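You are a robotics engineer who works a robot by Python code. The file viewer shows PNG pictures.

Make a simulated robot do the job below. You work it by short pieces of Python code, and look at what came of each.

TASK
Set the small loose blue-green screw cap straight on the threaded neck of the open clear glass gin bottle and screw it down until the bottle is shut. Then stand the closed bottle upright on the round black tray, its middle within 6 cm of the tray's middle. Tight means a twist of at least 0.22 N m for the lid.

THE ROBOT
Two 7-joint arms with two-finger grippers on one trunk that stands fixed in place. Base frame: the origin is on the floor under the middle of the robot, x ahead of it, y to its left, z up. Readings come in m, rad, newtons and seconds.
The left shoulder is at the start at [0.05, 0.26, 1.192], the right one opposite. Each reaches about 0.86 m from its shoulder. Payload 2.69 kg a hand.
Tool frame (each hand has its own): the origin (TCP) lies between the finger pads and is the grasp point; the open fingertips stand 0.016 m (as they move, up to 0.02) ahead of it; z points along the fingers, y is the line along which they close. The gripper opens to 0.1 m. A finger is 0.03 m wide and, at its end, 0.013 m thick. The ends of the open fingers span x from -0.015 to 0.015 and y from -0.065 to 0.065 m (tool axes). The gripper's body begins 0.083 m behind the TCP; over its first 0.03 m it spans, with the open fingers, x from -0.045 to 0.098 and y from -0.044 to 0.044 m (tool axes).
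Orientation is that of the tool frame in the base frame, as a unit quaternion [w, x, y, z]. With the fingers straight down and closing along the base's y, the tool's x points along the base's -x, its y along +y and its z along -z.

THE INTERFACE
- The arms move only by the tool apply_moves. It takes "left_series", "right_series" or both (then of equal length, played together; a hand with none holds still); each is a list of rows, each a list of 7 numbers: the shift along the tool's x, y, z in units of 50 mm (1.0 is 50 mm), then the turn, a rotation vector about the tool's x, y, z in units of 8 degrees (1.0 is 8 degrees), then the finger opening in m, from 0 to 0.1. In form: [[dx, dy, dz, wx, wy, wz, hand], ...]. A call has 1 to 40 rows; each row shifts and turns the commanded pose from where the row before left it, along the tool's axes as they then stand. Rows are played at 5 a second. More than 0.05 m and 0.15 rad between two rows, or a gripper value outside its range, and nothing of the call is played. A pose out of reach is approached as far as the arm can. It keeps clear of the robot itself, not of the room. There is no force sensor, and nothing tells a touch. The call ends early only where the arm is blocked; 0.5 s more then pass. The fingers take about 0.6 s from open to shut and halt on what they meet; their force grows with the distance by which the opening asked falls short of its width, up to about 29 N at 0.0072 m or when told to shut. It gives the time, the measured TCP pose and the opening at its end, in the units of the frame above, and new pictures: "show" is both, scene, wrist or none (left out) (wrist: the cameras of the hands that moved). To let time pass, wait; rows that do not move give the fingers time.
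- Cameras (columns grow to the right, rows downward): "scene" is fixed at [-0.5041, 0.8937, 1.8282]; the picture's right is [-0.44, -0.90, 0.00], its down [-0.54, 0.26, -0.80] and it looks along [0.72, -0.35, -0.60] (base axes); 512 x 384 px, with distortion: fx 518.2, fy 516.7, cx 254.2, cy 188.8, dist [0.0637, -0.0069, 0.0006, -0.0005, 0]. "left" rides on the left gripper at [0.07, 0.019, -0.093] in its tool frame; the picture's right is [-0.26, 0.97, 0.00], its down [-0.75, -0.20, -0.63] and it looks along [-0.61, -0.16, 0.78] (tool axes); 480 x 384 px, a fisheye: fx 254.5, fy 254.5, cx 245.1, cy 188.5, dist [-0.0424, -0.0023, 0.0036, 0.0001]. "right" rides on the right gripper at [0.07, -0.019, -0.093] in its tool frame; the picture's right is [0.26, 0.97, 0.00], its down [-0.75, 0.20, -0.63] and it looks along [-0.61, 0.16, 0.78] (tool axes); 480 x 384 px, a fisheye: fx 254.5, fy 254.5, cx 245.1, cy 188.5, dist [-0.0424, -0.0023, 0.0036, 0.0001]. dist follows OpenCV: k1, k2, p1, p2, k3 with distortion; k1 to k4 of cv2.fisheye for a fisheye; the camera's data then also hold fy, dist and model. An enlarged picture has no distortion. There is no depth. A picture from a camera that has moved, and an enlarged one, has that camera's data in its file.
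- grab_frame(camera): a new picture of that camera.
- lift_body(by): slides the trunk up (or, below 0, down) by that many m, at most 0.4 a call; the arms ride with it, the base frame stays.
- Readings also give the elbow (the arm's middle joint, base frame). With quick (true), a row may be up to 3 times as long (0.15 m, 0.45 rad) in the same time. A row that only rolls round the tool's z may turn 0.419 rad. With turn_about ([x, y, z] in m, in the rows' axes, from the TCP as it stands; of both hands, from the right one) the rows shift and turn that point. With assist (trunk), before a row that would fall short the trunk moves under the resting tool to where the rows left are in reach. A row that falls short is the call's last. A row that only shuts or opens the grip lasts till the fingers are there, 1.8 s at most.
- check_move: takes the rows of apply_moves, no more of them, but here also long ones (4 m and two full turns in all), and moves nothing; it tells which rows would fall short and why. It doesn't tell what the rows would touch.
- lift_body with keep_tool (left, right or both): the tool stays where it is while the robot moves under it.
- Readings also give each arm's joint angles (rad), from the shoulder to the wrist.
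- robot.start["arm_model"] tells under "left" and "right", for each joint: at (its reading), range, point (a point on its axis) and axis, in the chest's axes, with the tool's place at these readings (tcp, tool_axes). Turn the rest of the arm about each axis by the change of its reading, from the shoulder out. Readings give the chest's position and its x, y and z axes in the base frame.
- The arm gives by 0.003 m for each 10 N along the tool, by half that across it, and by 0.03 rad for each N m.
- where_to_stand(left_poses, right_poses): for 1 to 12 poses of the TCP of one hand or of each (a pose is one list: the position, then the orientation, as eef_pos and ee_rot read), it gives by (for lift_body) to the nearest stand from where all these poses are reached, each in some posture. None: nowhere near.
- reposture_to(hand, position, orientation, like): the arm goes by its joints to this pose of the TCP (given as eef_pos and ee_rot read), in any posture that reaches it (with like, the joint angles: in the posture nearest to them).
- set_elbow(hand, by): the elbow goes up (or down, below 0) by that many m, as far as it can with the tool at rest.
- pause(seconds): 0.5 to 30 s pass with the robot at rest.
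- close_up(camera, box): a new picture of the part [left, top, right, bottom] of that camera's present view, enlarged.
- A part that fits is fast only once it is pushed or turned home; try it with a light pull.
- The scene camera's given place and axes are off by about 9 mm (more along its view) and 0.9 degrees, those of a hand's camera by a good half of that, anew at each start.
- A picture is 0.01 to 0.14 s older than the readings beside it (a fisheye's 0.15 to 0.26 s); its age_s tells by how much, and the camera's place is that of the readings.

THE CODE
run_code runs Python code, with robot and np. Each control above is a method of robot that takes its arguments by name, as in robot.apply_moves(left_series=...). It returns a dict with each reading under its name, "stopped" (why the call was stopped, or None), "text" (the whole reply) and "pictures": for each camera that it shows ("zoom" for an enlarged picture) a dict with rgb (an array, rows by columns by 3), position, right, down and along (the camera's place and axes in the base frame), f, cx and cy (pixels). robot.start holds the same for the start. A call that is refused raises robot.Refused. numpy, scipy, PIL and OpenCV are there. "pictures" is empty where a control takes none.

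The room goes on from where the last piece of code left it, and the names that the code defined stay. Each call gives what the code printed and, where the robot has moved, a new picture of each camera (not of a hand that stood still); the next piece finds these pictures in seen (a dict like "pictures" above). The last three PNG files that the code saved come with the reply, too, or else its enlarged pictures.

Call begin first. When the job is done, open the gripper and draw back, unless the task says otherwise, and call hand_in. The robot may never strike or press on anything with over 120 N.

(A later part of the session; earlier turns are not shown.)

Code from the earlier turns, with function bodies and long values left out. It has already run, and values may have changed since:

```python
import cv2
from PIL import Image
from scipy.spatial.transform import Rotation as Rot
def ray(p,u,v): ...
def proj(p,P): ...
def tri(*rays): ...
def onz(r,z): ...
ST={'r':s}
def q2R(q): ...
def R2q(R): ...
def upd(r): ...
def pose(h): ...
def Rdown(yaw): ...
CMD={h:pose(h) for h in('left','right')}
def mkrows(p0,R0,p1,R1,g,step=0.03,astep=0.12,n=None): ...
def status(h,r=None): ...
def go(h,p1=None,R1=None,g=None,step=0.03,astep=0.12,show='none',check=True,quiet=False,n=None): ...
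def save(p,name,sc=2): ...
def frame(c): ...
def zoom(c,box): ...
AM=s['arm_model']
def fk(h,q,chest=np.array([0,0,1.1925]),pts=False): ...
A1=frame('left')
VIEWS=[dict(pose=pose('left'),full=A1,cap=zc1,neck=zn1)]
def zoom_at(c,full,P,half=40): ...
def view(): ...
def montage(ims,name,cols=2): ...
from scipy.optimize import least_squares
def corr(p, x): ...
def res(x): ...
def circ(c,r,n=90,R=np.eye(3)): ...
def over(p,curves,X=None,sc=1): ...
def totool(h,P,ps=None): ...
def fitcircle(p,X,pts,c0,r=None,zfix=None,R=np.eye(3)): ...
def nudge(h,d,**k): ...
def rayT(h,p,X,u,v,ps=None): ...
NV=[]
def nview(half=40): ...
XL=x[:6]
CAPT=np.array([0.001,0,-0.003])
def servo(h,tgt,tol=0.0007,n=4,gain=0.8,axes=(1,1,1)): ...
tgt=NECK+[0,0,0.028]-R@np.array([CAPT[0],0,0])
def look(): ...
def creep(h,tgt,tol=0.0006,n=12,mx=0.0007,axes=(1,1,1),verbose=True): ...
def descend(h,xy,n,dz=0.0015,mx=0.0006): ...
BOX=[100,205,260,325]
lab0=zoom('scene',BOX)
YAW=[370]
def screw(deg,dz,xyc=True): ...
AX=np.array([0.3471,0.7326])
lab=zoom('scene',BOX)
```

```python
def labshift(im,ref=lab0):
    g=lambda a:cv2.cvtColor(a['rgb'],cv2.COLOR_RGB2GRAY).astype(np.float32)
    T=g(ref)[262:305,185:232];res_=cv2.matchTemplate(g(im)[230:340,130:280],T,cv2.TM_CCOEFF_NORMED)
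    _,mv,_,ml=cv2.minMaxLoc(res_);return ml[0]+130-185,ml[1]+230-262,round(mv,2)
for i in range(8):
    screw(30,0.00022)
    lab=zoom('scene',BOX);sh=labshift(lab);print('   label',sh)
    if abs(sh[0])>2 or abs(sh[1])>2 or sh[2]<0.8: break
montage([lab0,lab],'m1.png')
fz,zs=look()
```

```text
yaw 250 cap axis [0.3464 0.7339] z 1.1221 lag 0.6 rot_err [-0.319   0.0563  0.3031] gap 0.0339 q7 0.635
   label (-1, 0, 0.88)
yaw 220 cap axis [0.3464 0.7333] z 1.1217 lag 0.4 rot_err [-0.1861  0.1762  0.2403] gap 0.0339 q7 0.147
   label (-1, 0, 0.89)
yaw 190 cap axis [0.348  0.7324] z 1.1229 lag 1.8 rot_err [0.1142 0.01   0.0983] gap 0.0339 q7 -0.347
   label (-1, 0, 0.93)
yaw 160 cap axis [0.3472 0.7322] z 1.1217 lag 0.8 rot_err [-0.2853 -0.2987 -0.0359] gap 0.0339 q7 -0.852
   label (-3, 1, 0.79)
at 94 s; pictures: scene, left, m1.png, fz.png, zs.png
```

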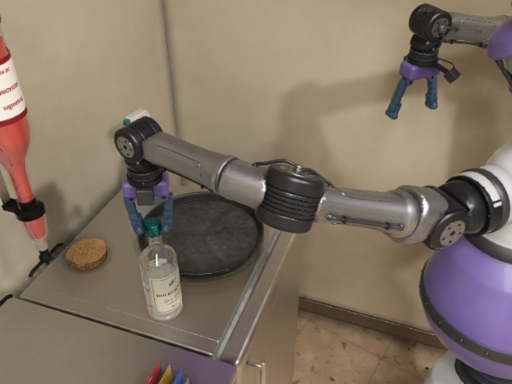

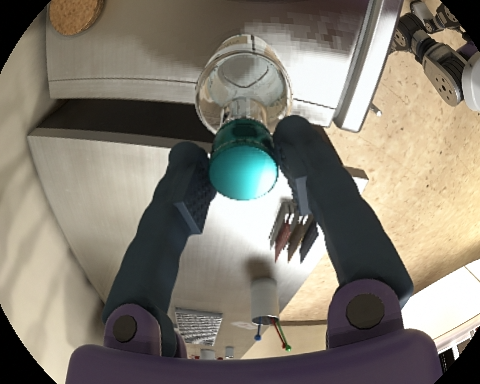

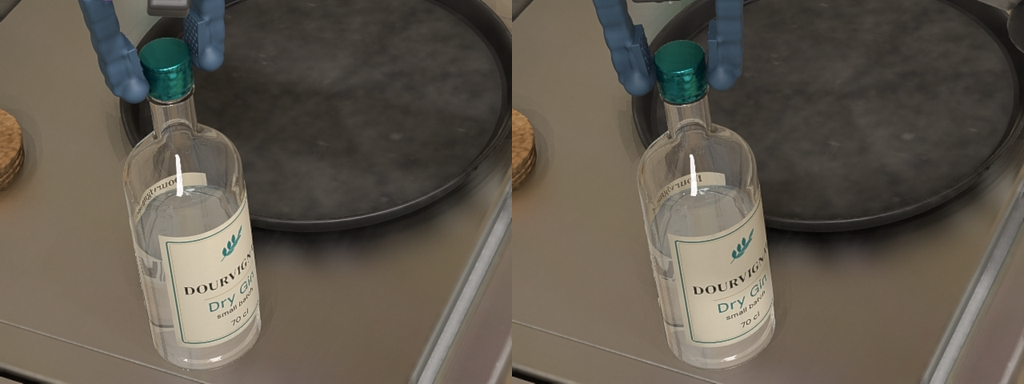

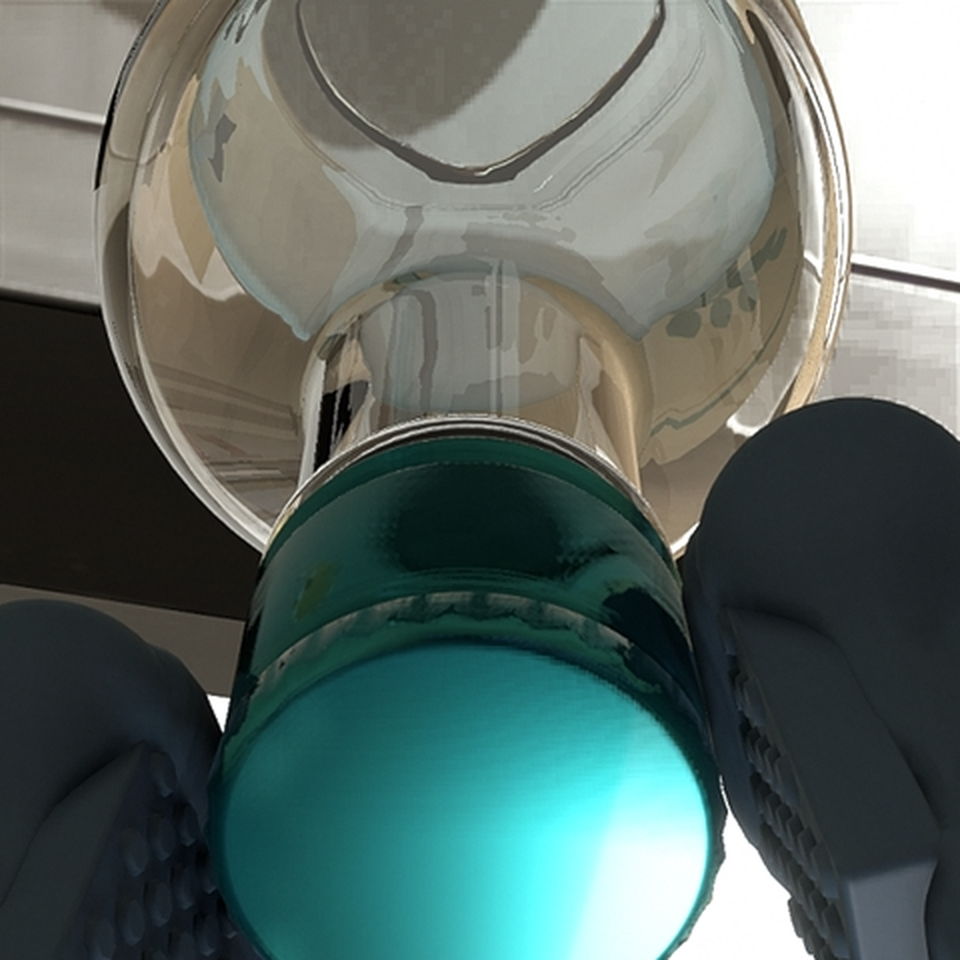

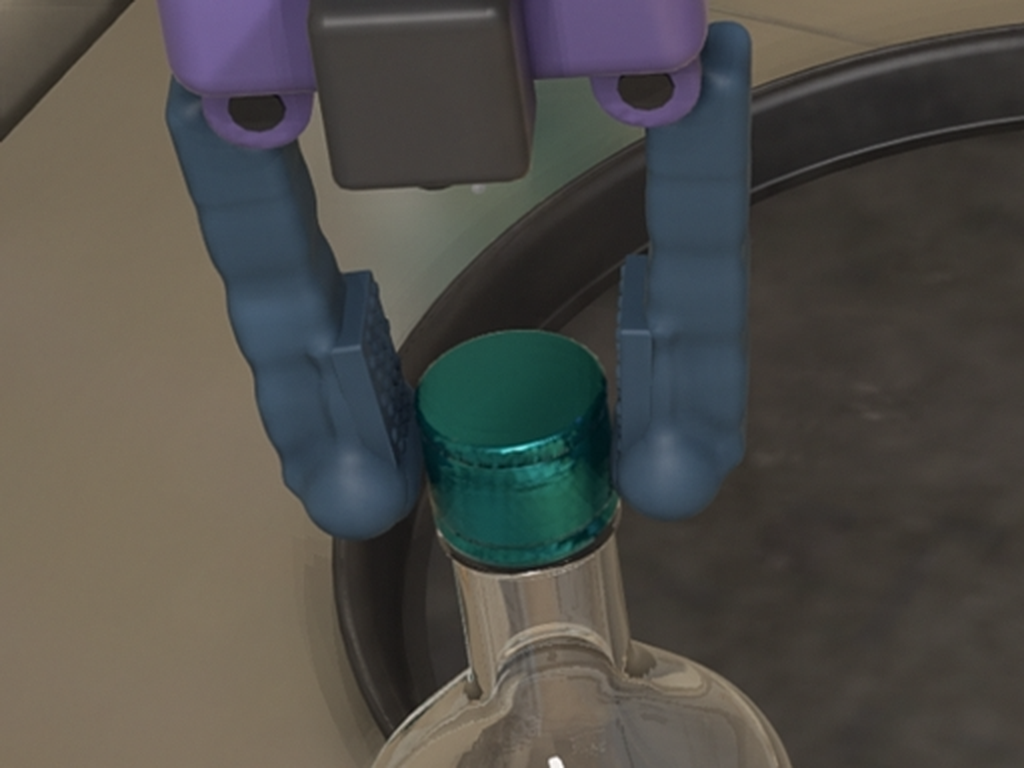

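```python
AX=np.array([0.3472,0.7334])
nudge('left',[0.0002,0.001,-0.0005],n=1)
for i in range(5):
    screw(22,0.00025)
    lab=zoom('scene',BOX);sh=labshift(lab);print('   label',sh)
    if abs(sh[0])>12 or sh[2]<0.5: break
montage([lab0,lab],'m1.png')
fz,zs=look()
```

```text
left t 94.8 pos [0.3463 0.7327 1.1221] err_mm [-0.3212 -2.526   1.7439] rot_err_deg [-0.2654 -0.1859 -0.0359] gap 0.0339 q [-0.033, 1.99, -0.206, 1.105, -1.087, 1.555, -0.855] elbow [0.0728, 0.5656, 1.3232] stopped None
yaw 138 cap axis [0.3468 0.733 ] z 1.1218 lag 1.7 rot_err [-0.296  -0.1318  0.0566] gap 0.0339 q7 -1.236
   label (-4, 1, 0.81)
yaw 116 cap axis [0.3463 0.7328] z 1.1216 lag 1.7 rot_err [-0.1944  0.1214 -0.0108] gap 0.0339 q7 -1.606
   label (-10, 4, 0.61)
yaw 94 cap axis [0.3485 0.7329] z 1.1208 lag 1.2 rot_err [-0.1563 -0.1676  0.1342] gap 0.0339 q7 -1.979
   label (-9, 1, 0.42)
at 99 s; pictures: scene, left, m1.png, fz.png, zs.png
```

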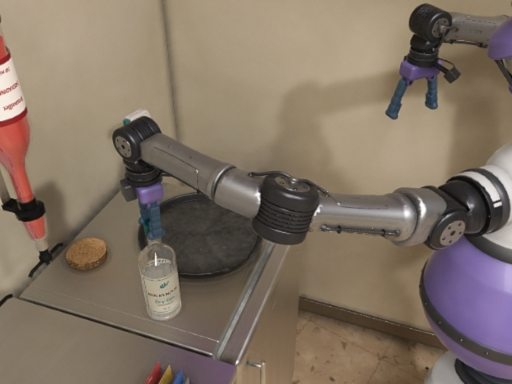

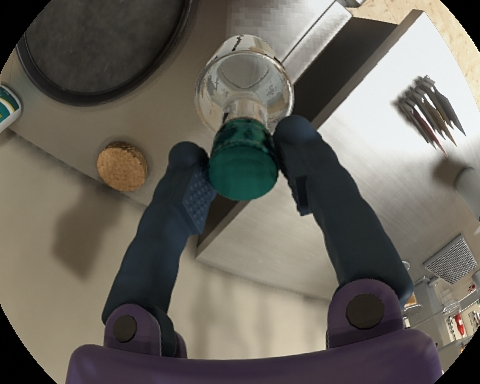

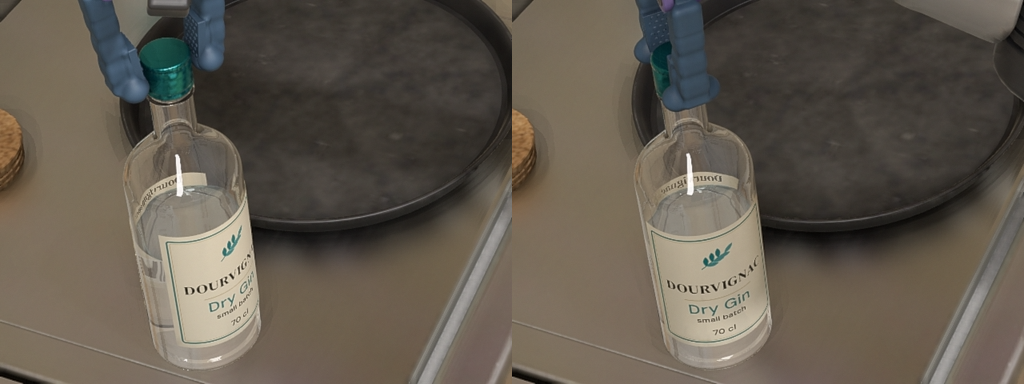

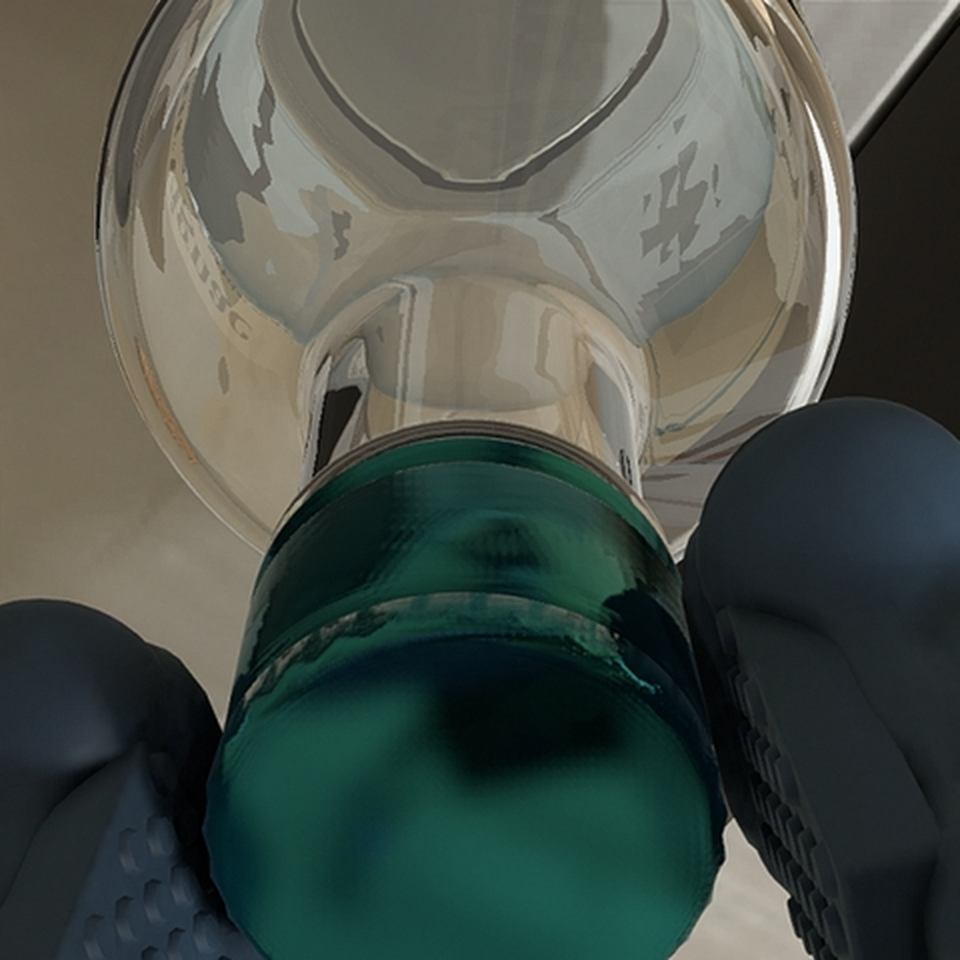

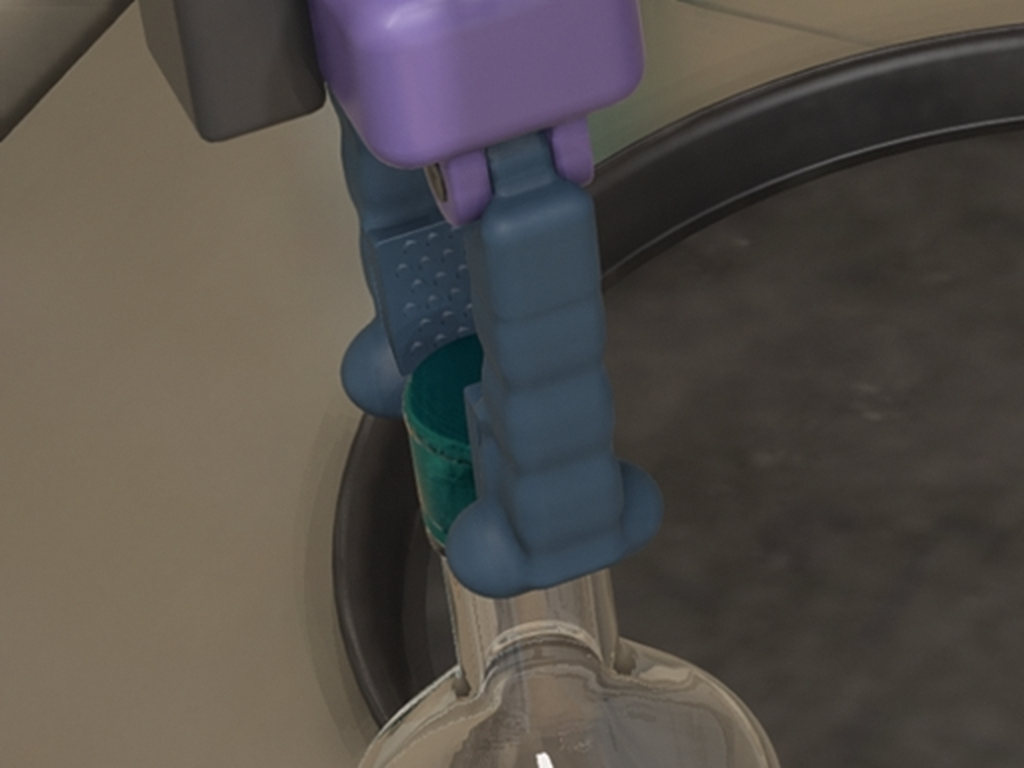

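```python
nudge('left',[-0.0005,0,0.0012],n=1)
go('left',g=0.045);go('left',g=0.07)
nudge('left',[0,0,0.07],step=0.015)
upd(robot.pause(seconds=0.5))
zs=zoom('scene',[110,190,195,254]);save(zs,'zs.png',2);zs_started=zs
go('left',[0.30,0.60,1.21],Rdown(75),g=0.1)
upd(robot.pause(seconds=0.5))
B1=frame('left');B1z=zoom('left',[190,80,370,300]);save(B1z,'fz.png',2)
lab1=zoom('scene',BOX);save(lab1,'lab.png',2)
```

```text
left t 99.4 pos [0.3484 0.7341 1.1207] err_mm [ 1.0642 -2.421  -0.1061] rot_err_deg [-0.0725 -0.2458  0.1342] gap 0.0339 q [-0.035, 1.92, -0.089, 1.089, -1.201, 1.621, -1.979] elbow [0.0745, 0.5709, 1.2997] stopped None
left t 100.2 pos [0.3481 0.7338 1.1206] err_mm [ 0.7642 -2.721  -0.2061] rot_err_deg [-0.2345 -0.2515  0.1342] gap 0.045 q [-0.028, 1.918, -0.094, 1.093, -1.203, 1.623, -1.979] elbow [0.0742, 0.571, 1.3014] stopped None
left t 100.8 pos [0.348  0.7338 1.1208] err_mm [ 0.6642 -2.721  -0.0061] rot_err_deg [-0.2345 -0.2515  0.1342] gap 0.0698 q [-0.028, 1.918, -0.094, 1.093, -1.203, 1.623, -1.979] elbow [0.0742, 0.571, 1.3014] stopped None
left t 102.2 pos [0.3483 0.7356 1.192 ] err_mm [ 0.9642 -0.921   1.1939] rot_err_deg [-0.1562 -0.1675  0.0503] gap 0.0698 q [-0.129, 2.033, 0.016, 0.944, -1.119, 1.735, -2.053] elbow [0.089, 0.557, 1.3353] stopped None
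left t 104.2 pos [0.3028 0.5985 1.211 ] err_mm [ 2.8 -1.5  1. ] rot_err_deg [-0.2304  0.1121  0.4585] gap 0.0996 q [0.466, 2.096, -0.284, 1.611, -1.084, 1.772, -1.934] elbow [-0.0042, 0.546, 1.3426] stopped None
at 105 s; pictures: scene, left, zs.png, fz.png, lab.png
```

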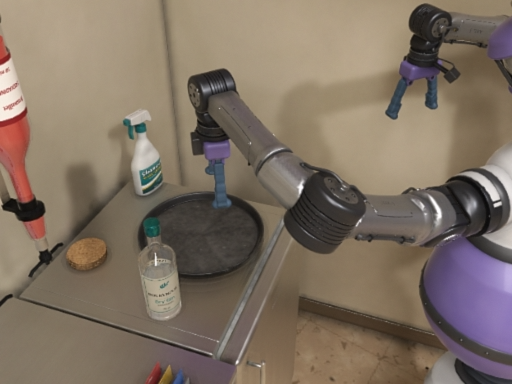

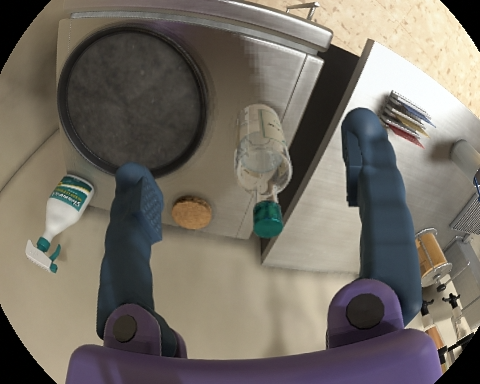

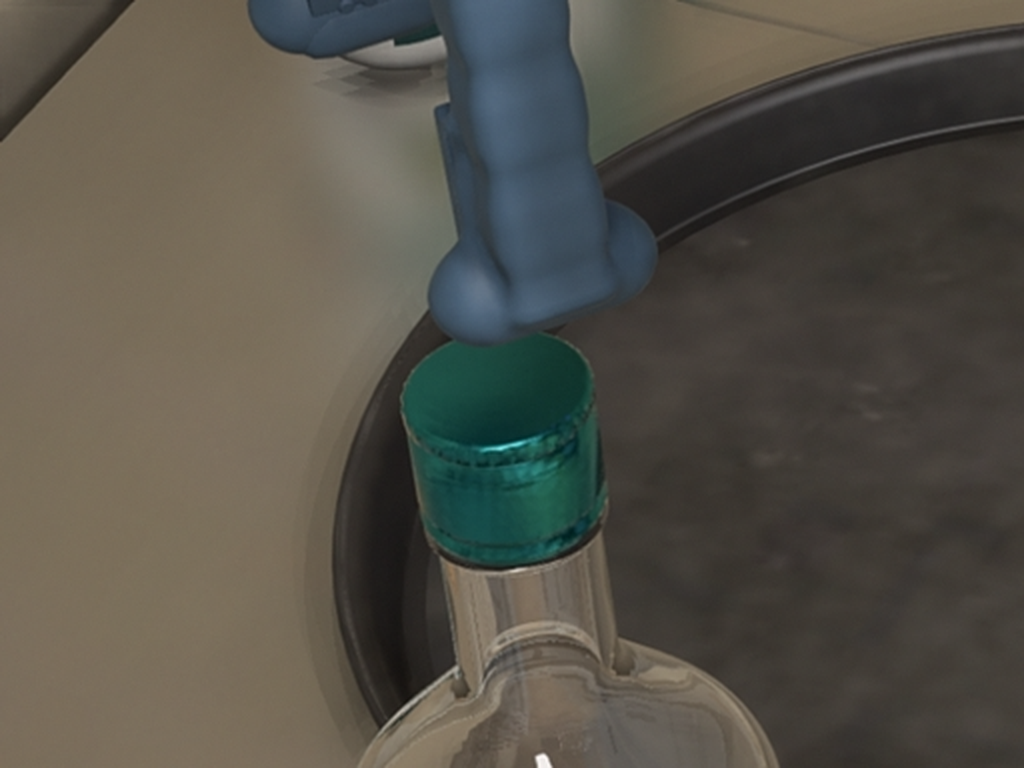

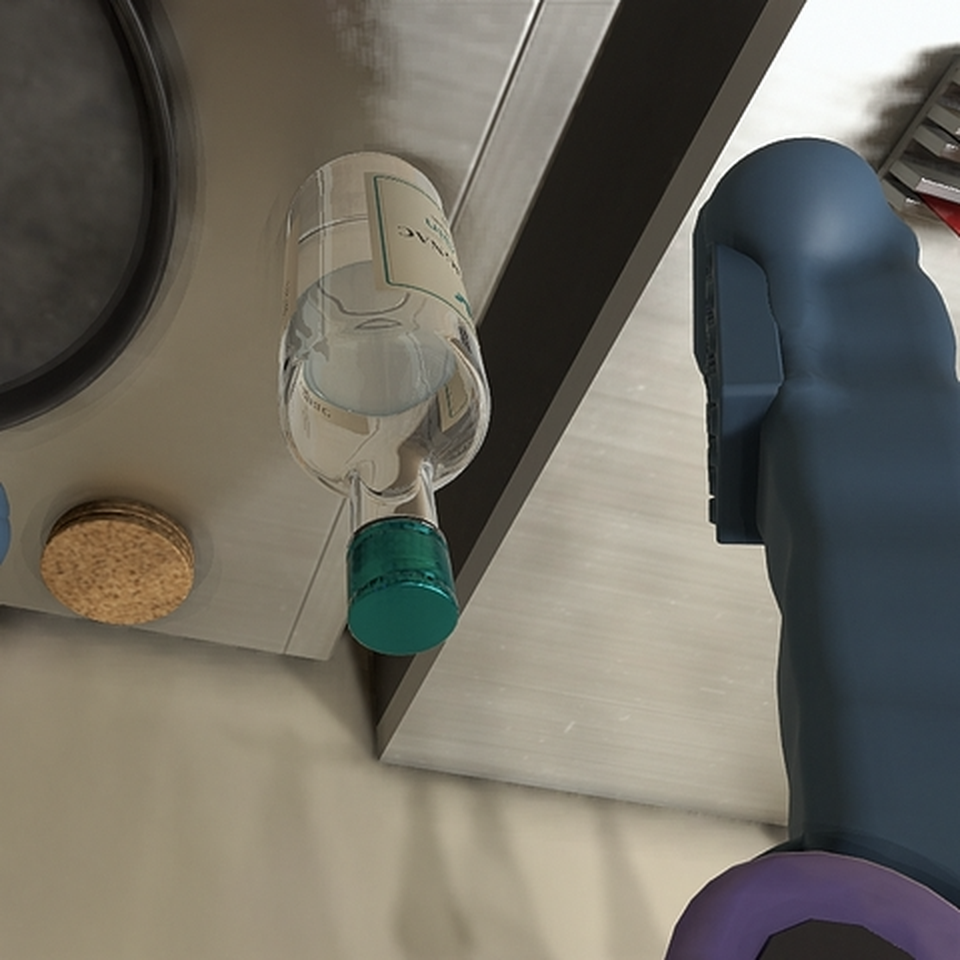

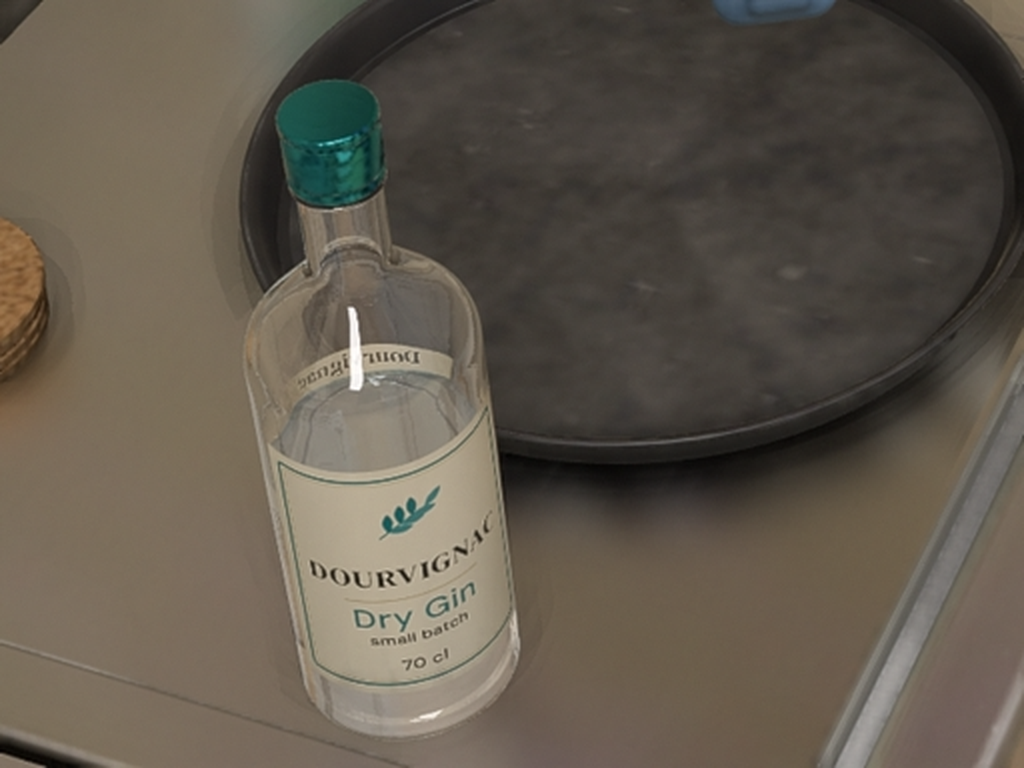

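```python
q=corr(B1z,XL)
BT=onz(ray(q,403/2,620/2),1.1235);print('cap top',BT)
BOT=np.array([0.3478,0.7345])
Image.fromarray(over(B1z,[circ([*BOT,0.853],0.041,60),circ([*BOT,0.985],0.041,60),circ([*BOT,1.035],0.041,60),circ([*BOT,1.1235],0.0165,30)],XL,2)).save('fz.png')
# tray rim from two views
fB=VIEWS[1]['full']
def trayfit(views):
    def rs(x):
        out=[]
        for p,pts in views:
            for uv in pts:
                P=onz(ray(corr(p,XL),*uv),x[2]);out.append(np.hypot(*(P[:2]-x[:2]))-x[3])
        return np.array(out)*1000
    so=least_squares(rs,[0.55,0.55,0.87,0.18]);return so.x,so.fun
tf,tr=trayfit([(B1,[(57,100),(210,105),(130,19),(80,40),(190,45),(185,160),(80,155)]),(NV[2]['f'],[]),(A1,[(116,140),(255,148),(182,82),(190,206),(235,190)])]);print(tf,tr)
montage([over(B1,[circ(tf[:3],tf[3],60)],XL),over(A1,[circ(tf[:3],tf[3],60)],XL),over(NV[2]['f'],[circ(tf[:3],tf[3],60)],XL),over(VIEWS[4]['full'],[circ(tf[:3],tf[3],60)],XL)],'m1.png')
def Rside(az,pitch=0):
    a=np.radians(az);t=np.radians(pitch)
    z=np.array([np.cos(a)*np.cos(t),np.sin(a)*np.cos(t),-np.sin(t)]);x=np.array([np.cos(a)*np.sin(t),np.sin(a)*np.sin(t),np.cos(t)])
    return np.stack([x,np.cross(z,x),z],1)
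print(Rside(77,90),Rdown(77))
```

```text
cap top [0.3486 0.7322 1.1235]
[0.5223 0.5496 0.9191 0.1579] [-2.6812  1.3901  0.7665 -2.628   5.6249 -2.5668  3.8204  0.5114 -1.5471
 -1.797   2.3354 -3.2285]
[[ 0.225   0.9744  0.    ]
 [ 0.9744 -0.225   0.    ]
 [ 0.      0.     -1.    ]] [[-0.225  -0.9744  0.    ]
 [-0.9744  0.225   0.    ]
 [ 0.      0.     -1.    ]]
at 105 s; pictures: fz.png, m1.png
```

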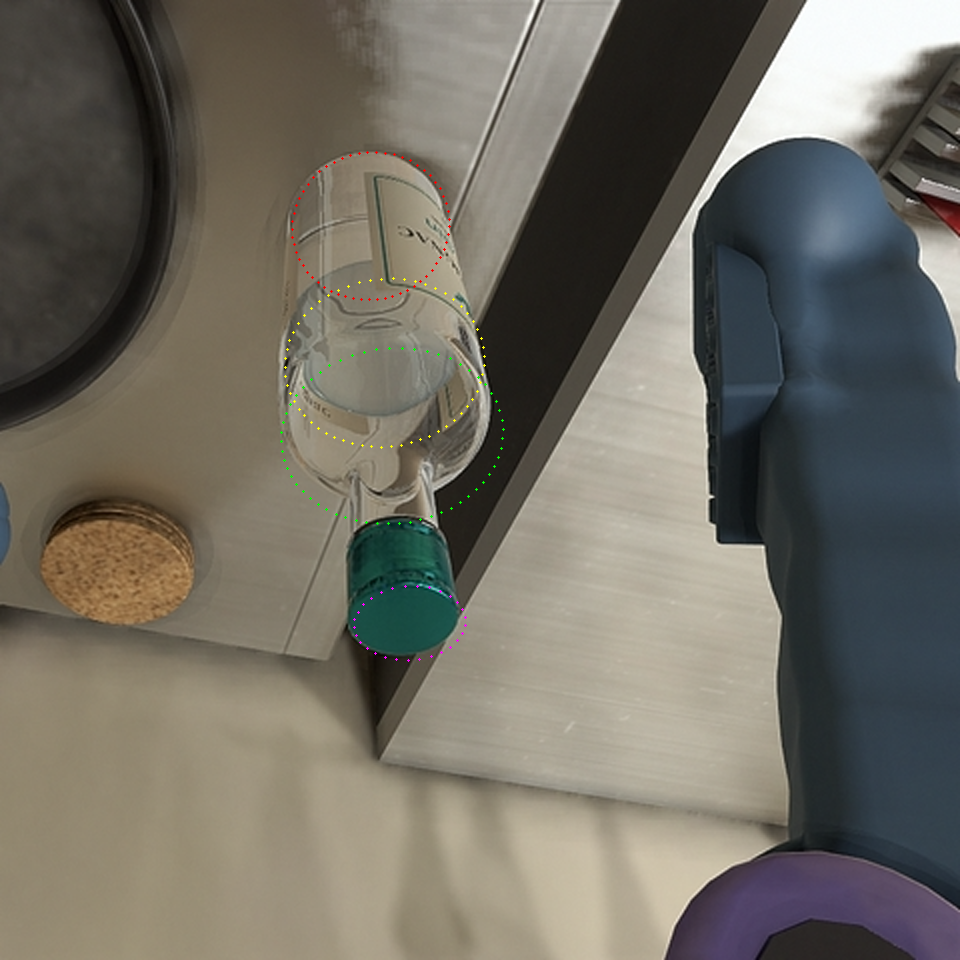

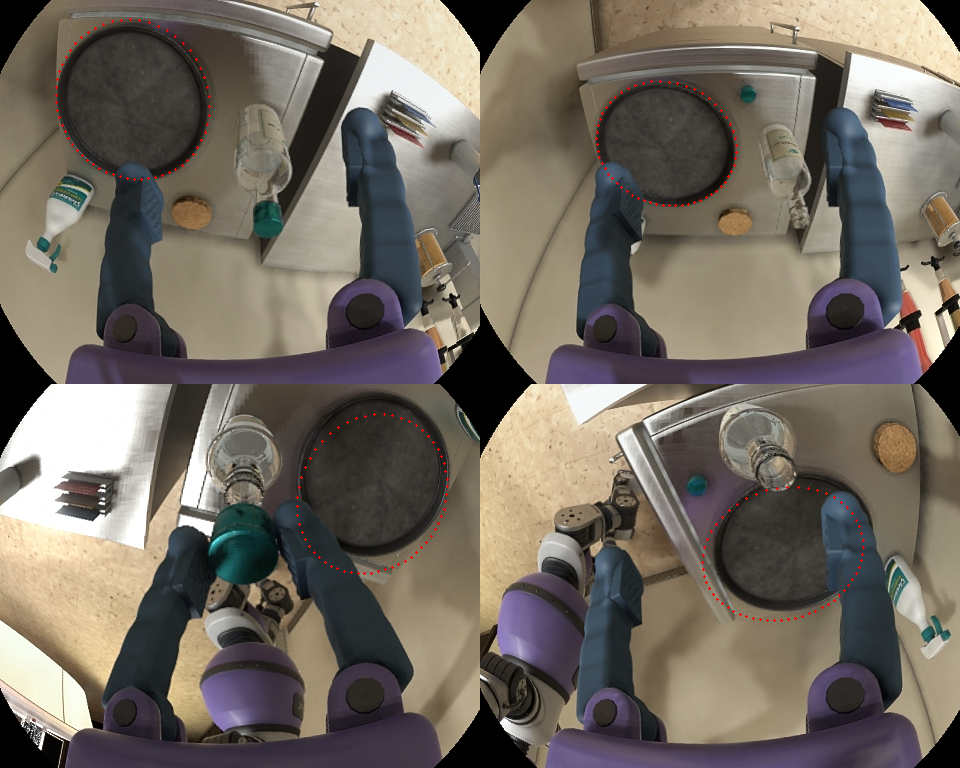

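```python
tf,tr=trayfit([(B1,[(57,100),(209,105),(130,19),(188,160),(80,155)]),(NV[2]['f'],[(298,96),(451,90),(372,11),(365,173)]),(A1,[(116,140),(255,148),(182,82),(190,206)]),(VIEWS[4]['full'],[(235,175),(300,227)])]);print(tf,tr)
montage([over(B1,[circ(tf[:3],tf[3],60)],XL),over(A1,[circ(tf[:3],tf[3],60)],XL),over(NV[2]['f'],[circ(tf[:3],tf[3],60)],XL),over(VIEWS[4]['full'],[circ(tf[:3],tf[3],60)],XL)],'m1.png')
TRAY=tf[:2].copy();BOT=np.array([0.3482,0.7335])
def ik(h,p,R,q0,w=0.02):
    rg=np.array(AM[h]['range']);q0=np.clip(q0,rg[:,0]+.03,rg[:,1]-.03)
    def rs(q):
        a,B=fk(h,q);return np.r_[(a-p)*10,Rot.from_matrix(B@R.T).as_rotvec()*3,w*(q-q0)]
    so=least_squares(rs,q0,bounds=(rg[:,0]+.02,rg[:,1]-.02));return so.x,np.linalg.norm(so.fun[:6])
def sim(h,wps,q0,n=4):
    q=np.array(q0);p0,R0=fk(h,q)
    for p1,R1 in wps:
        p1=np.array(p1);rv=Rot.from_matrix(R0.T@R1).as_rotvec()
        for i in range(1,n+1):
            q,er=ik(h,p0+(p1-p0)*i/n,R0@Rot.from_rotvec(rv*i/n).as_matrix(),q)
        P=fk(h,q,pts=True)[2];print(p1,'q',np.round(q,2),'err %.3f'%er,'elbow',np.round(P[3],3),'wrist',np.round(P[5],3));p0,R0=p1,R1
    return q
az=50;Rg=Rside(az,15);G=np.r_[BOT,0.972]
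hz=np.array([np.cos(np.radians(az)),np.sin(np.radians(az)),0])
wps=[([0.30,0.60,1.21],Rdown(160)),([0.28,0.61,1.20],Rdown(az+180)),(G-0.11*hz+[0,0,0.15],Rside(az,45)),(G-0.11*hz+[0,0,0.02],Rg),(G,Rg),(G+[0,0,0.08],Rg),([0.42,0.45,1.05],Rside(5,15)),([0.38,0.12,0.98],Rside(-45,15)),([0.42,0.45,1.05],Rside(5,15)),([*TRAY,0.98],Rside(25,15))]
sim('left',wps,ST['r']['left_joint angles'])
sim('right',[([0.38,0.12,1.23],Rdown(0)),([0.38,0.12,1.13],Rdown(0)),([0.38,0.12,1.13],Rdown(90)),([0.38,0.12,1.13],Rdown(-60))],ST['r']['right_joint angles'])
```

```text
[0.557  0.5571 0.872  0.1756] [ 0.3939  0.9076  9.2187 -2.0287  1.7713  0.592   5.0416 -3.0103 -1.3941
 -5.5138  1.8915 -1.6532 -0.1367 -4.0586 -2.0212]
[0.3  0.6  1.21] q [ 0.33  2.34 -0.44  1.62 -0.85  1.54 -0.61] err 0.000 elbow [-0.005  0.502  1.41 ] wrist [0.3   0.6   1.415]
[0.28 0.61 1.2 ] q [ 0.23  2.55 -0.64  1.65 -0.63  1.36  0.4 ] err 0.000 elbow [0.004 0.455 1.455] wrist [0.28  0.61  1.405]
[0.2775 0.6492 1.122 ] q [ 0.71  2.48 -1.01  2.25 -1.9   0.69  1.25] err 0.000 elbow [-0.106  0.476  1.389] wrist [0.184 0.538 1.267]
[0.2775 0.6492 0.992 ] q [ 2.19  2.55 -2.1   2.29 -2.84  0.86  0.88] err 0.520 elbow [-0.159  0.459  1.032] wrist [0.148 0.531 1.092]
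[0.3482 0.7335 0.972 ] q [ 2.66  2.55 -2.26  1.91 -2.84  0.72  0.52] err 0.311 elbow [-0.062  0.458  0.953] wrist [0.207 0.606 1.043]
[0.3482 0.7335 1.052 ] q [ 2.81  2.55 -2.18  2.03 -2.84  0.96  0.4 ] err 0.107 elbow [-0.024  0.459  0.939] wrist [0.214 0.589 1.11 ]
[0.42 0.45 1.05] q [ 2.58  2.45 -2.5   2.44 -2.59  0.77  0.4 ] err 0.000 elbow [-0.068  0.48   0.976] wrist [0.223 0.433 1.103]
[0.38 0.12 0.98] q [-0.05  0.93 -0.55  2.48 -2.84  0.5   0.45] err 0.002 elbow [0.057 0.519 0.987] wrist [0.24  0.26  1.033]
[0.42 0.45 1.05] q [-0.72  0.84  0.67  2.44 -2.73  0.67  0.66] err 0.000 elbow [-0.077  0.515  1.025] wrist [0.223 0.433 1.103]
[0.557  0.5571 0.98  ] q [ 0.5  -0.16  0.91  1.85 -2.84  0.92 -0.76] err 0.106 elbow [0.217 0.224 0.91 ] wrist [0.372 0.48  1.026]
[0.38 0.12 1.23] q [ 2.07 -0.17 -1.4   1.2  -1.13  1.81 -1.67] err 0.000 elbow [ 0.331 -0.185  1.351] wrist [0.38  0.12  1.435]
[0.38 0.12 1.13] q [ 1.93 -0.13 -1.51  1.4  -1.23  1.64 -1.59] err 0.000 elbow [ 0.354 -0.198  1.306] wrist [0.38  0.12  1.335]
[0.38 0.12 1.13] q [ 1.62 -0.18 -1.19  1.49 -1.57  1.94 -2.98] err 0.260 elbow [ 0.371 -0.184  1.216] wrist [0.359 0.114 1.334]
[0.38 0.12 1.13] q [ 1.63 -0.19 -1.19  1.4  -1.58  1.95 -0.49] err 0.000 elbow [ 0.369 -0.178  1.218] wrist [0.38  0.12  1.335]
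at 105 s; pictures: m1.png
```

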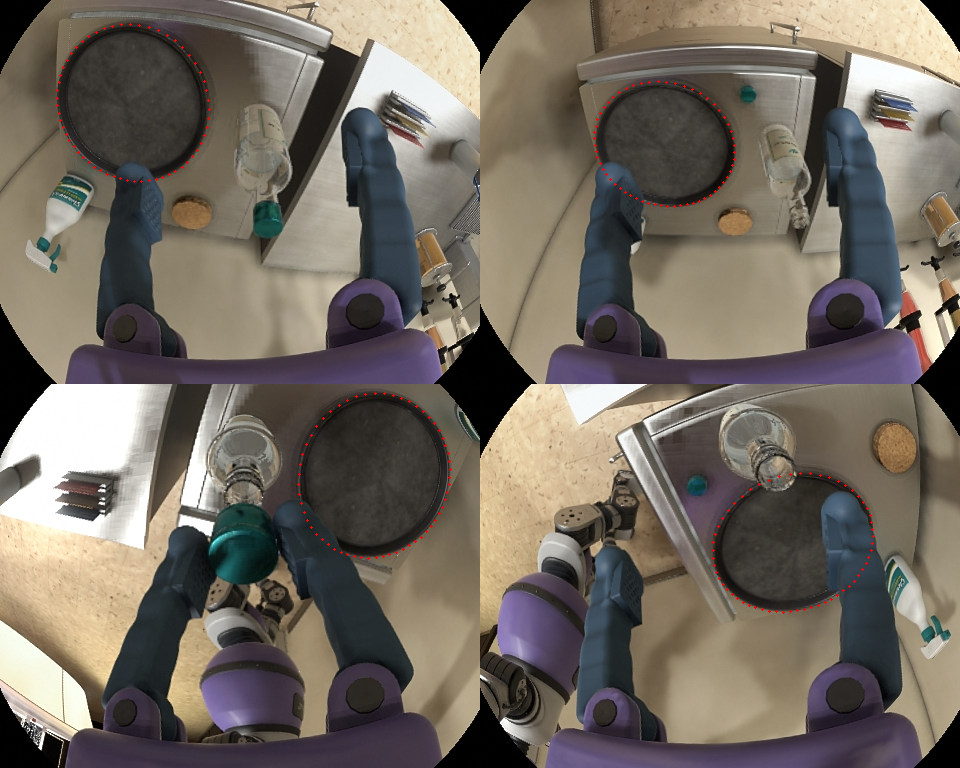

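```python
rng=np.random.default_rng(0)
def sols(h,p,R,N=40):
    rg=np.array(AM[h]['range']);out=[]
    for i in range(N):
        q0=rg[:,0]+rng.random(7)*(rg[:,1]-rg[:,0])
        q,er=ik(h,np.array(p),R,q0,w=0.003)
        if er<0.002:
            m=np.min(np.minimum(q-rg[:,0],rg[:,1]-q));out.append((m,q,fk(h,q,pts=True)[2][3]))
    out.sort(key=lambda a:-a[0]);return out
for nm,p,R in [('pre',G-0.10*hz+[0,0,0.02],Rg),('grasp',G,Rg),('meet',[0.40,0.10,0.95],Rside(-35,15)),('tray',[*TRAY,0.98],Rside(25,15))]:
    print(nm)
    for m,q,el in sols('left',p,R,30)[:7]: print('  m %.2f'%m,np.round(q,2),np.round(el,2))
```

```text
pre
  m 0.22 [ 0.36 -0.16  1.39  2.29  0.39 -1.12  2.43] [0.17 0.23 0.89]
  m 0.22 [-0.59  0.31  0.9   2.29  0.07 -0.82 -2.54] [-0.11  0.38  0.93]
  m 0.22 [ 0.89 -0.16  1.75  2.29  0.35 -1.32  1.89] [0.3  0.23 0.98]
  m 0.22 [ 1.05 -0.12  1.85  2.29  0.31 -1.37  1.73] [0.33 0.24 1.02]
  m 0.22 [ 0.28  2.07 -1.35  2.29 -0.38 -1.24 -0.53] [0.02 0.56 1.33]
  m 0.22 [ 1.88  0.34  2.25  2.29 -0.   -1.53  0.77] [0.35 0.38 1.27]
  m 0.22 [ 1.17  2.1  -1.92  2.29 -0.38 -1.08 -0.97] [-0.09  0.55  1.24]
grasp
  m 0.58 [ 1.23  1.9  -1.88  1.94 -0.3  -0.91 -0.97] [-0.04  0.58  1.22]
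  m 0.50 [ 1.5   1.94 -2.07  1.94 -0.29 -0.88 -1.1 ] [-0.05  0.57  1.19]
  m 0.46 [ 0.36  0.05  1.25  1.94  0.31 -0.93  2.54] [0.17 0.3  0.89]
  m 0.44 [-0.45  2.13 -0.8   1.94 -0.26 -1.11 -0.18] [0.13 0.55 1.33]
  m 0.39 [ 0.71 -0.01  1.51  1.94  0.3  -1.04  2.11] [0.27 0.28 0.94]
  m 0.39 [ 0.84 -0.02  1.6   1.94  0.28 -1.08  1.97] [0.3  0.27 0.97]
  m 0.35 [ 1.75  0.32  2.21  1.94  0.02 -1.25  0.9 ] [0.35 0.38 1.24]
meet
  m 0.11 [-0.37  0.05 -0.21  2.41  0.52 -0.83  2.64] [-0.05  0.27  0.88]
  m 0.11 [ 0.18  0.88 -0.93  2.41 -0.3  -0.69 -2.16] [0.1  0.5  0.97]
  m 0.11 [ 0.27  0.91 -1.02  2.41 -0.35 -0.71 -2.06] [0.12 0.51 0.99]
  m 0.11 [ 0.28  0.92 -1.03  2.41 -0.36 -0.71 -2.05] [0.12 0.51 0.99]
  m 0.11 [ 0.64  0.99 -1.42  2.41 -0.5  -0.8  -1.75] [0.17 0.53 1.04]
  m 0.11 [ 1.    0.98 -1.8   2.41 -0.58 -0.91 -1.52] [0.21 0.52 1.08]
  m 0.11 [ 1.13  0.96 -1.94  2.41 -0.6  -0.95 -1.43] [0.23 0.52 1.1 ]
tray
  m 0.66 [-0.02  1.11 -0.13  1.85 -0.11 -0.78 -1.85] [0.07 0.55 1.04]
  m 0.66 [ 0.7   1.42 -1.11  1.85 -0.19 -0.84 -1.33] [0.1  0.58 1.15]
  m 0.66 [ 0.2   1.33 -0.52  1.85 -0.17 -0.82 -1.51] [0.08 0.58 1.11]
  m 0.66 [ 0.49  1.4  -0.88  1.85 -0.19 -0.83 -1.38] [0.09 0.58 1.14]
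  m 0.66 [ 0.88  1.43 -1.31  1.85 -0.2  -0.85 -1.29] [0.1  0.58 1.16]
  m 0.66 [ 1.35  1.43 -1.83  1.85 -0.21 -0.86 -1.21] [0.11 0.58 1.17]
  m 0.47 [ 0.02  0.64  0.22  1.85  0.04 -0.77 -2.53] [0.07 0.46 0.93]
at 105 s; pictures: none, as the robot has not moved
```

```python
qs=np.array(ST['r']['left_joint angles'])
q1=sim('left',[([0.34,0.46,1.22],Rdown(75))],qs)
pE=np.array([0.42,0.50,1.19]);RE=Rside(20,15)
qE,er=ik('left',pE,RE,np.array([0.4,1.9,-1.2,2.3,-0.3,-1.1,-0.8]));print(np.round(qE,2),er,fk('left',qE,pts=True)[2][[3,5]])
for t in np.linspace(0,1,11):
    p,R,P=fk('left',q1+(qE-q1)*t,pts=True);print(round(t,1),np.round(p,3),'z',np.round(R[:,2],2),'wrist',np.round(P[5],2),'elbow',np.round(P[3],2))
Rg=Rside(az,10)
qq=sim('left',[(G-0.11*hz+[0,0,0.17],Rg),(G-0.11*hz+[0,0,0.02],Rg),(G,Rg),(G+[0,0,0.06],Rg),([0.48,0.47,1.04],Rside(10,10)),([0.43,0.10,1.0],Rside(-35,10)),([0.48,0.47,1.04],Rside(10,10)),([*TRAY,0.98],Rside(25,10))],qE)
```

```text
[0.34 0.46 1.22] q [ 0.21  2.22  0.03  1.85 -0.88  1.63 -1.59] err 0.000 elbow [0.027 0.522 1.393] wrist [0.34  0.46  1.425]
[ 0.39  2.42 -0.66  2.45  0.09 -0.66 -0.89] 0.0003388900275541853 [[-0.0277  0.4866  1.4203]
 [ 0.2339  0.4323  1.2431]]
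0.0 [0.34 0.46 1.22] z [ 0. -0. -1.] wrist [0.34 0.46 1.42] elbow [0.03 0.52 1.39]
0.1 [0.363 0.43  1.203] z [ 0.13 -0.13 -0.98] wrist [0.34 0.46 1.4 ] elbow [0.02 0.52 1.4 ]
0.2 [0.384 0.403 1.192] z [ 0.25 -0.25 -0.94] wrist [0.33 0.45 1.38] elbow [0.02 0.52 1.4 ]
0.3 [0.403 0.381 1.187] z [ 0.38 -0.34 -0.86] wrist [0.32 0.45 1.36] elbow [0.01 0.51 1.4 ]
0.4 [0.422 0.368 1.188] z [ 0.51 -0.39 -0.76] wrist [0.32 0.45 1.34] elbow [0.01 0.51 1.41]
0.5 [0.438 0.365 1.191] z [ 0.65 -0.4  -0.65] wrist [0.31 0.45 1.32] elbow [0.   0.51 1.41]
0.6 [0.451 0.374 1.195] z [ 0.77 -0.35 -0.54] wrist [0.29 0.44 1.31] elbow [-0.    0.5   1.41]
0.7 [0.458 0.394 1.198] z [ 0.87 -0.24 -0.44] wrist [0.28 0.44 1.29] elbow [-0.01  0.5   1.41]
0.8 [0.457 0.424 1.199] z [ 0.93 -0.08 -0.36] wrist [0.27 0.44 1.27] elbow [-0.02  0.49  1.42]
0.9 [0.445 0.461 1.196] z [ 0.95  0.12 -0.3 ] wrist [0.25 0.44 1.26] elbow [-0.02  0.49  1.42]
1.0 [0.42 0.5  1.19] z [ 0.91  0.33 -0.26] wrist [0.23 0.43 1.24] elbow [-0.03  0.49  1.42]
[0.2775 0.6492 1.142 ] q [ 0.6   2.47 -1.26  2.46 -0.15 -0.98 -0.74] err 0.000 elbow [-0.085  0.481  1.398] wrist [0.148 0.495 1.178]
[0.2775 0.6492 0.992 ] q [ 0.55  2.   -1.58  2.3  -0.49 -1.33 -0.62] err 0.000 elbow [-0.013  0.568  1.295] wrist [0.148 0.495 1.028]
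[0.3482 0.7335 0.972 ] q [ 0.59  1.85 -1.46  1.92 -0.41 -1.07 -0.66] err 0.000 elbow [0.012 0.583 1.253] wrist [0.218 0.579 1.008]
[0.3482 0.7335 1.032 ] q [ 0.62  1.99 -1.36  2.01 -0.3  -0.99 -0.76] err 0.000 elbow [-0.013  0.57   1.289] wrist [0.218 0.579 1.068]
[0.48 0.47 1.04] q [ 0.65  1.71 -1.15  2.26 -0.44 -0.81 -1.11] err 0.000 elbow [0.04  0.589 1.219] wrist [0.281 0.435 1.076]
[0.43 0.1  1.  ] q [ 0.75  1.   -1.37  2.41 -0.42 -0.77 -1.73] err 0.000 elbow [0.186 0.526 1.052] wrist [0.265 0.216 1.036]
[0.48 0.47 1.04] q [ 0.74  1.7  -1.24  2.26 -0.43 -0.81 -1.13] err 0.000 elbow [0.038 0.59  1.216] wrist [0.281 0.435 1.076]
[0.557  0.5571 0.98  ] q [ 0.76  1.41 -1.23  1.84 -0.36 -0.88 -1.19] err 0.000 elbow [0.103 0.583 1.146] wrist [0.374 0.472 1.016]
at 105 s; pictures: none, as the robot has not moved
```

```python
go('left',[0.34,0.46,1.22],Rdown(75))
pE=np.array([0.44,0.51,1.18])
qE,er=ik('left',pE,RE,np.array([0.45,2.1,-1.0,2.35,-0.1,-0.8,-0.85]),w=0.05);print(qE,er)
r=upd(robot.reposture_to(hand='left',position=[float(v) for v in pE],orientation=R2q(RE),like=[float(v) for v in qE]))
print(r['text']);CMD['left']=(pE,RE);status('left')
```

```text
left t 106.2 pos [0.3427 0.4622 1.2206] err_mm [2.7 2.2 0.6] rot_err_deg [-0.1395  0.1818  0.4585] gap 0.0996 q [0.194, 2.208, 0.058, 1.838, -0.89, 1.651, -1.578] elbow [0.0318, 0.5239, 1.3899] stopped None
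[ 0.3528  2.3275 -0.6271  2.3879  0.1019 -0.6771 -0.9527] 0.0012245143379153753
time: 109.8
left_eef_pos: [0.4413, 0.51, 1.1809]
left_ee_rot: [-0.104, 0.781, 0.138, 0.599]
left_finger_gap: 0.0996
left_joint angles: [0.347, 2.332, -0.623, 2.388, 0.105, -0.677, -0.946]
left_elbow: [-0.0102, 0.5082, 1.4048]
right_eef_pos: [0.3714, 0.0575, 1.2295]
right_ee_rot: [0.0, -0.001, 1.0, 0.0]
right_finger_gap: 0.1
right_joint angles: [2.056, 0.03, -1.379, 1.45, -1.1, 1.808, -1.614]
right_elbow: [0.3418, -0.2492, 1.3508]
trunk travel left (down, up): [-0.25, 0.073]
chest position: [-0.0003, -0.0005, 1.1917]
chest axes: [[1.0, 0.0, 0.0], [0.0, 1.0, 0.0001], [0.0, -0.0001, 1.0]]
left t 109.8 pos [0.4413 0.51   1.1809] err_mm [1.3 0.  0.9] rot_err_deg [-0.1739 -0.0046 -0.0855] gap 0.0996 q [0.347, 2.332, -0.623, 2.388, 0.105, -0.677, -0.946] elbow [-0.0102, 0.5082, 1.4048] stopped None
at 110 s; pictures: scene, left
```

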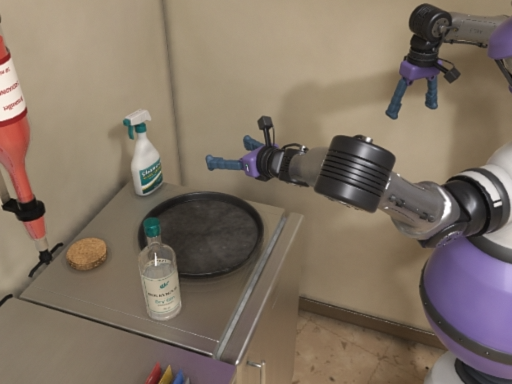

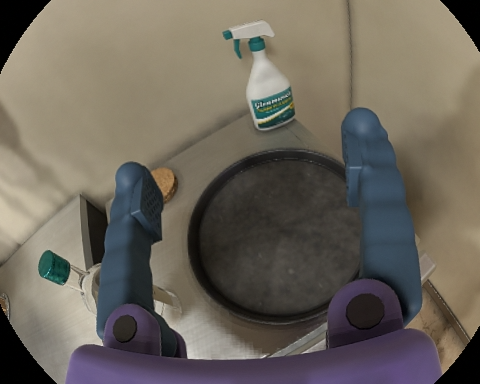

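```python
Rg=Rside(az,3);G=np.r_[BOT,0.968]
go('left',[0.36,0.58,1.11],Rside(35,10))
go('left',G-0.115*hz+[0,0,0.06],Rg)
go('left',G-0.105*hz,Rg)
upd(robot.pause(seconds=0.5));status('left')
f=frame('left')
Image.fromarray(over(f,[circ([*BOT,0.853],0.042,60),circ([*BOT,0.968],0.042,60),circ([*BOT,1.01],0.042,60)],XL,2)).save('fz.png')
zs=zoom('scene',[100,190,320,355]);save(zs,'zs.png',2)
```

```text
left t 111.3 pos [0.359  0.5815 1.1095] err_mm [-1.   1.5 -0.5] rot_err_deg [-0.0932  0.0058 -0.1303] gap 0.0996 q [0.497, 2.238, -1.121, 2.461, -0.271, -1.019, -0.787] elbow [-0.0335, 0.5321, 1.3645] stopped None
left t 112.9 pos [0.2738 0.645  1.0274] err_mm [-0.4794 -0.4049 -0.6   ] rot_err_deg [0.072  0.1637 0.044 ] gap 0.0996 q [0.463, 2.04, -1.522, 2.339, -0.548, -1.461, -0.578] elbow [-0.0066, 0.5628, 1.3081] stopped None
left t 114.0 pos [0.2819 0.6526 0.9664] err_mm [ 1.1927 -0.4653 -1.6   ] rot_err_deg [0.1404 0.0169 0.0458] gap 0.0996 q [0.433, 1.852, -1.566, 2.187, -0.593, -1.524, -0.548] elbow [0.0197, 0.5833, 1.2563] stopped None
left t 114.5 pos [0.2817 0.6524 0.9667] err_mm [ 0.9927 -0.6653 -1.3   ] rot_err_deg [0.107  0.0883 0.0106] gap 0.0996 q [0.433, 1.852, -1.566, 2.189, -0.592, -1.524, -0.548] elbow [0.0197, 0.5833, 1.2563] stopped None
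at 114 s; pictures: scene, left, fz.png, zs.png
```

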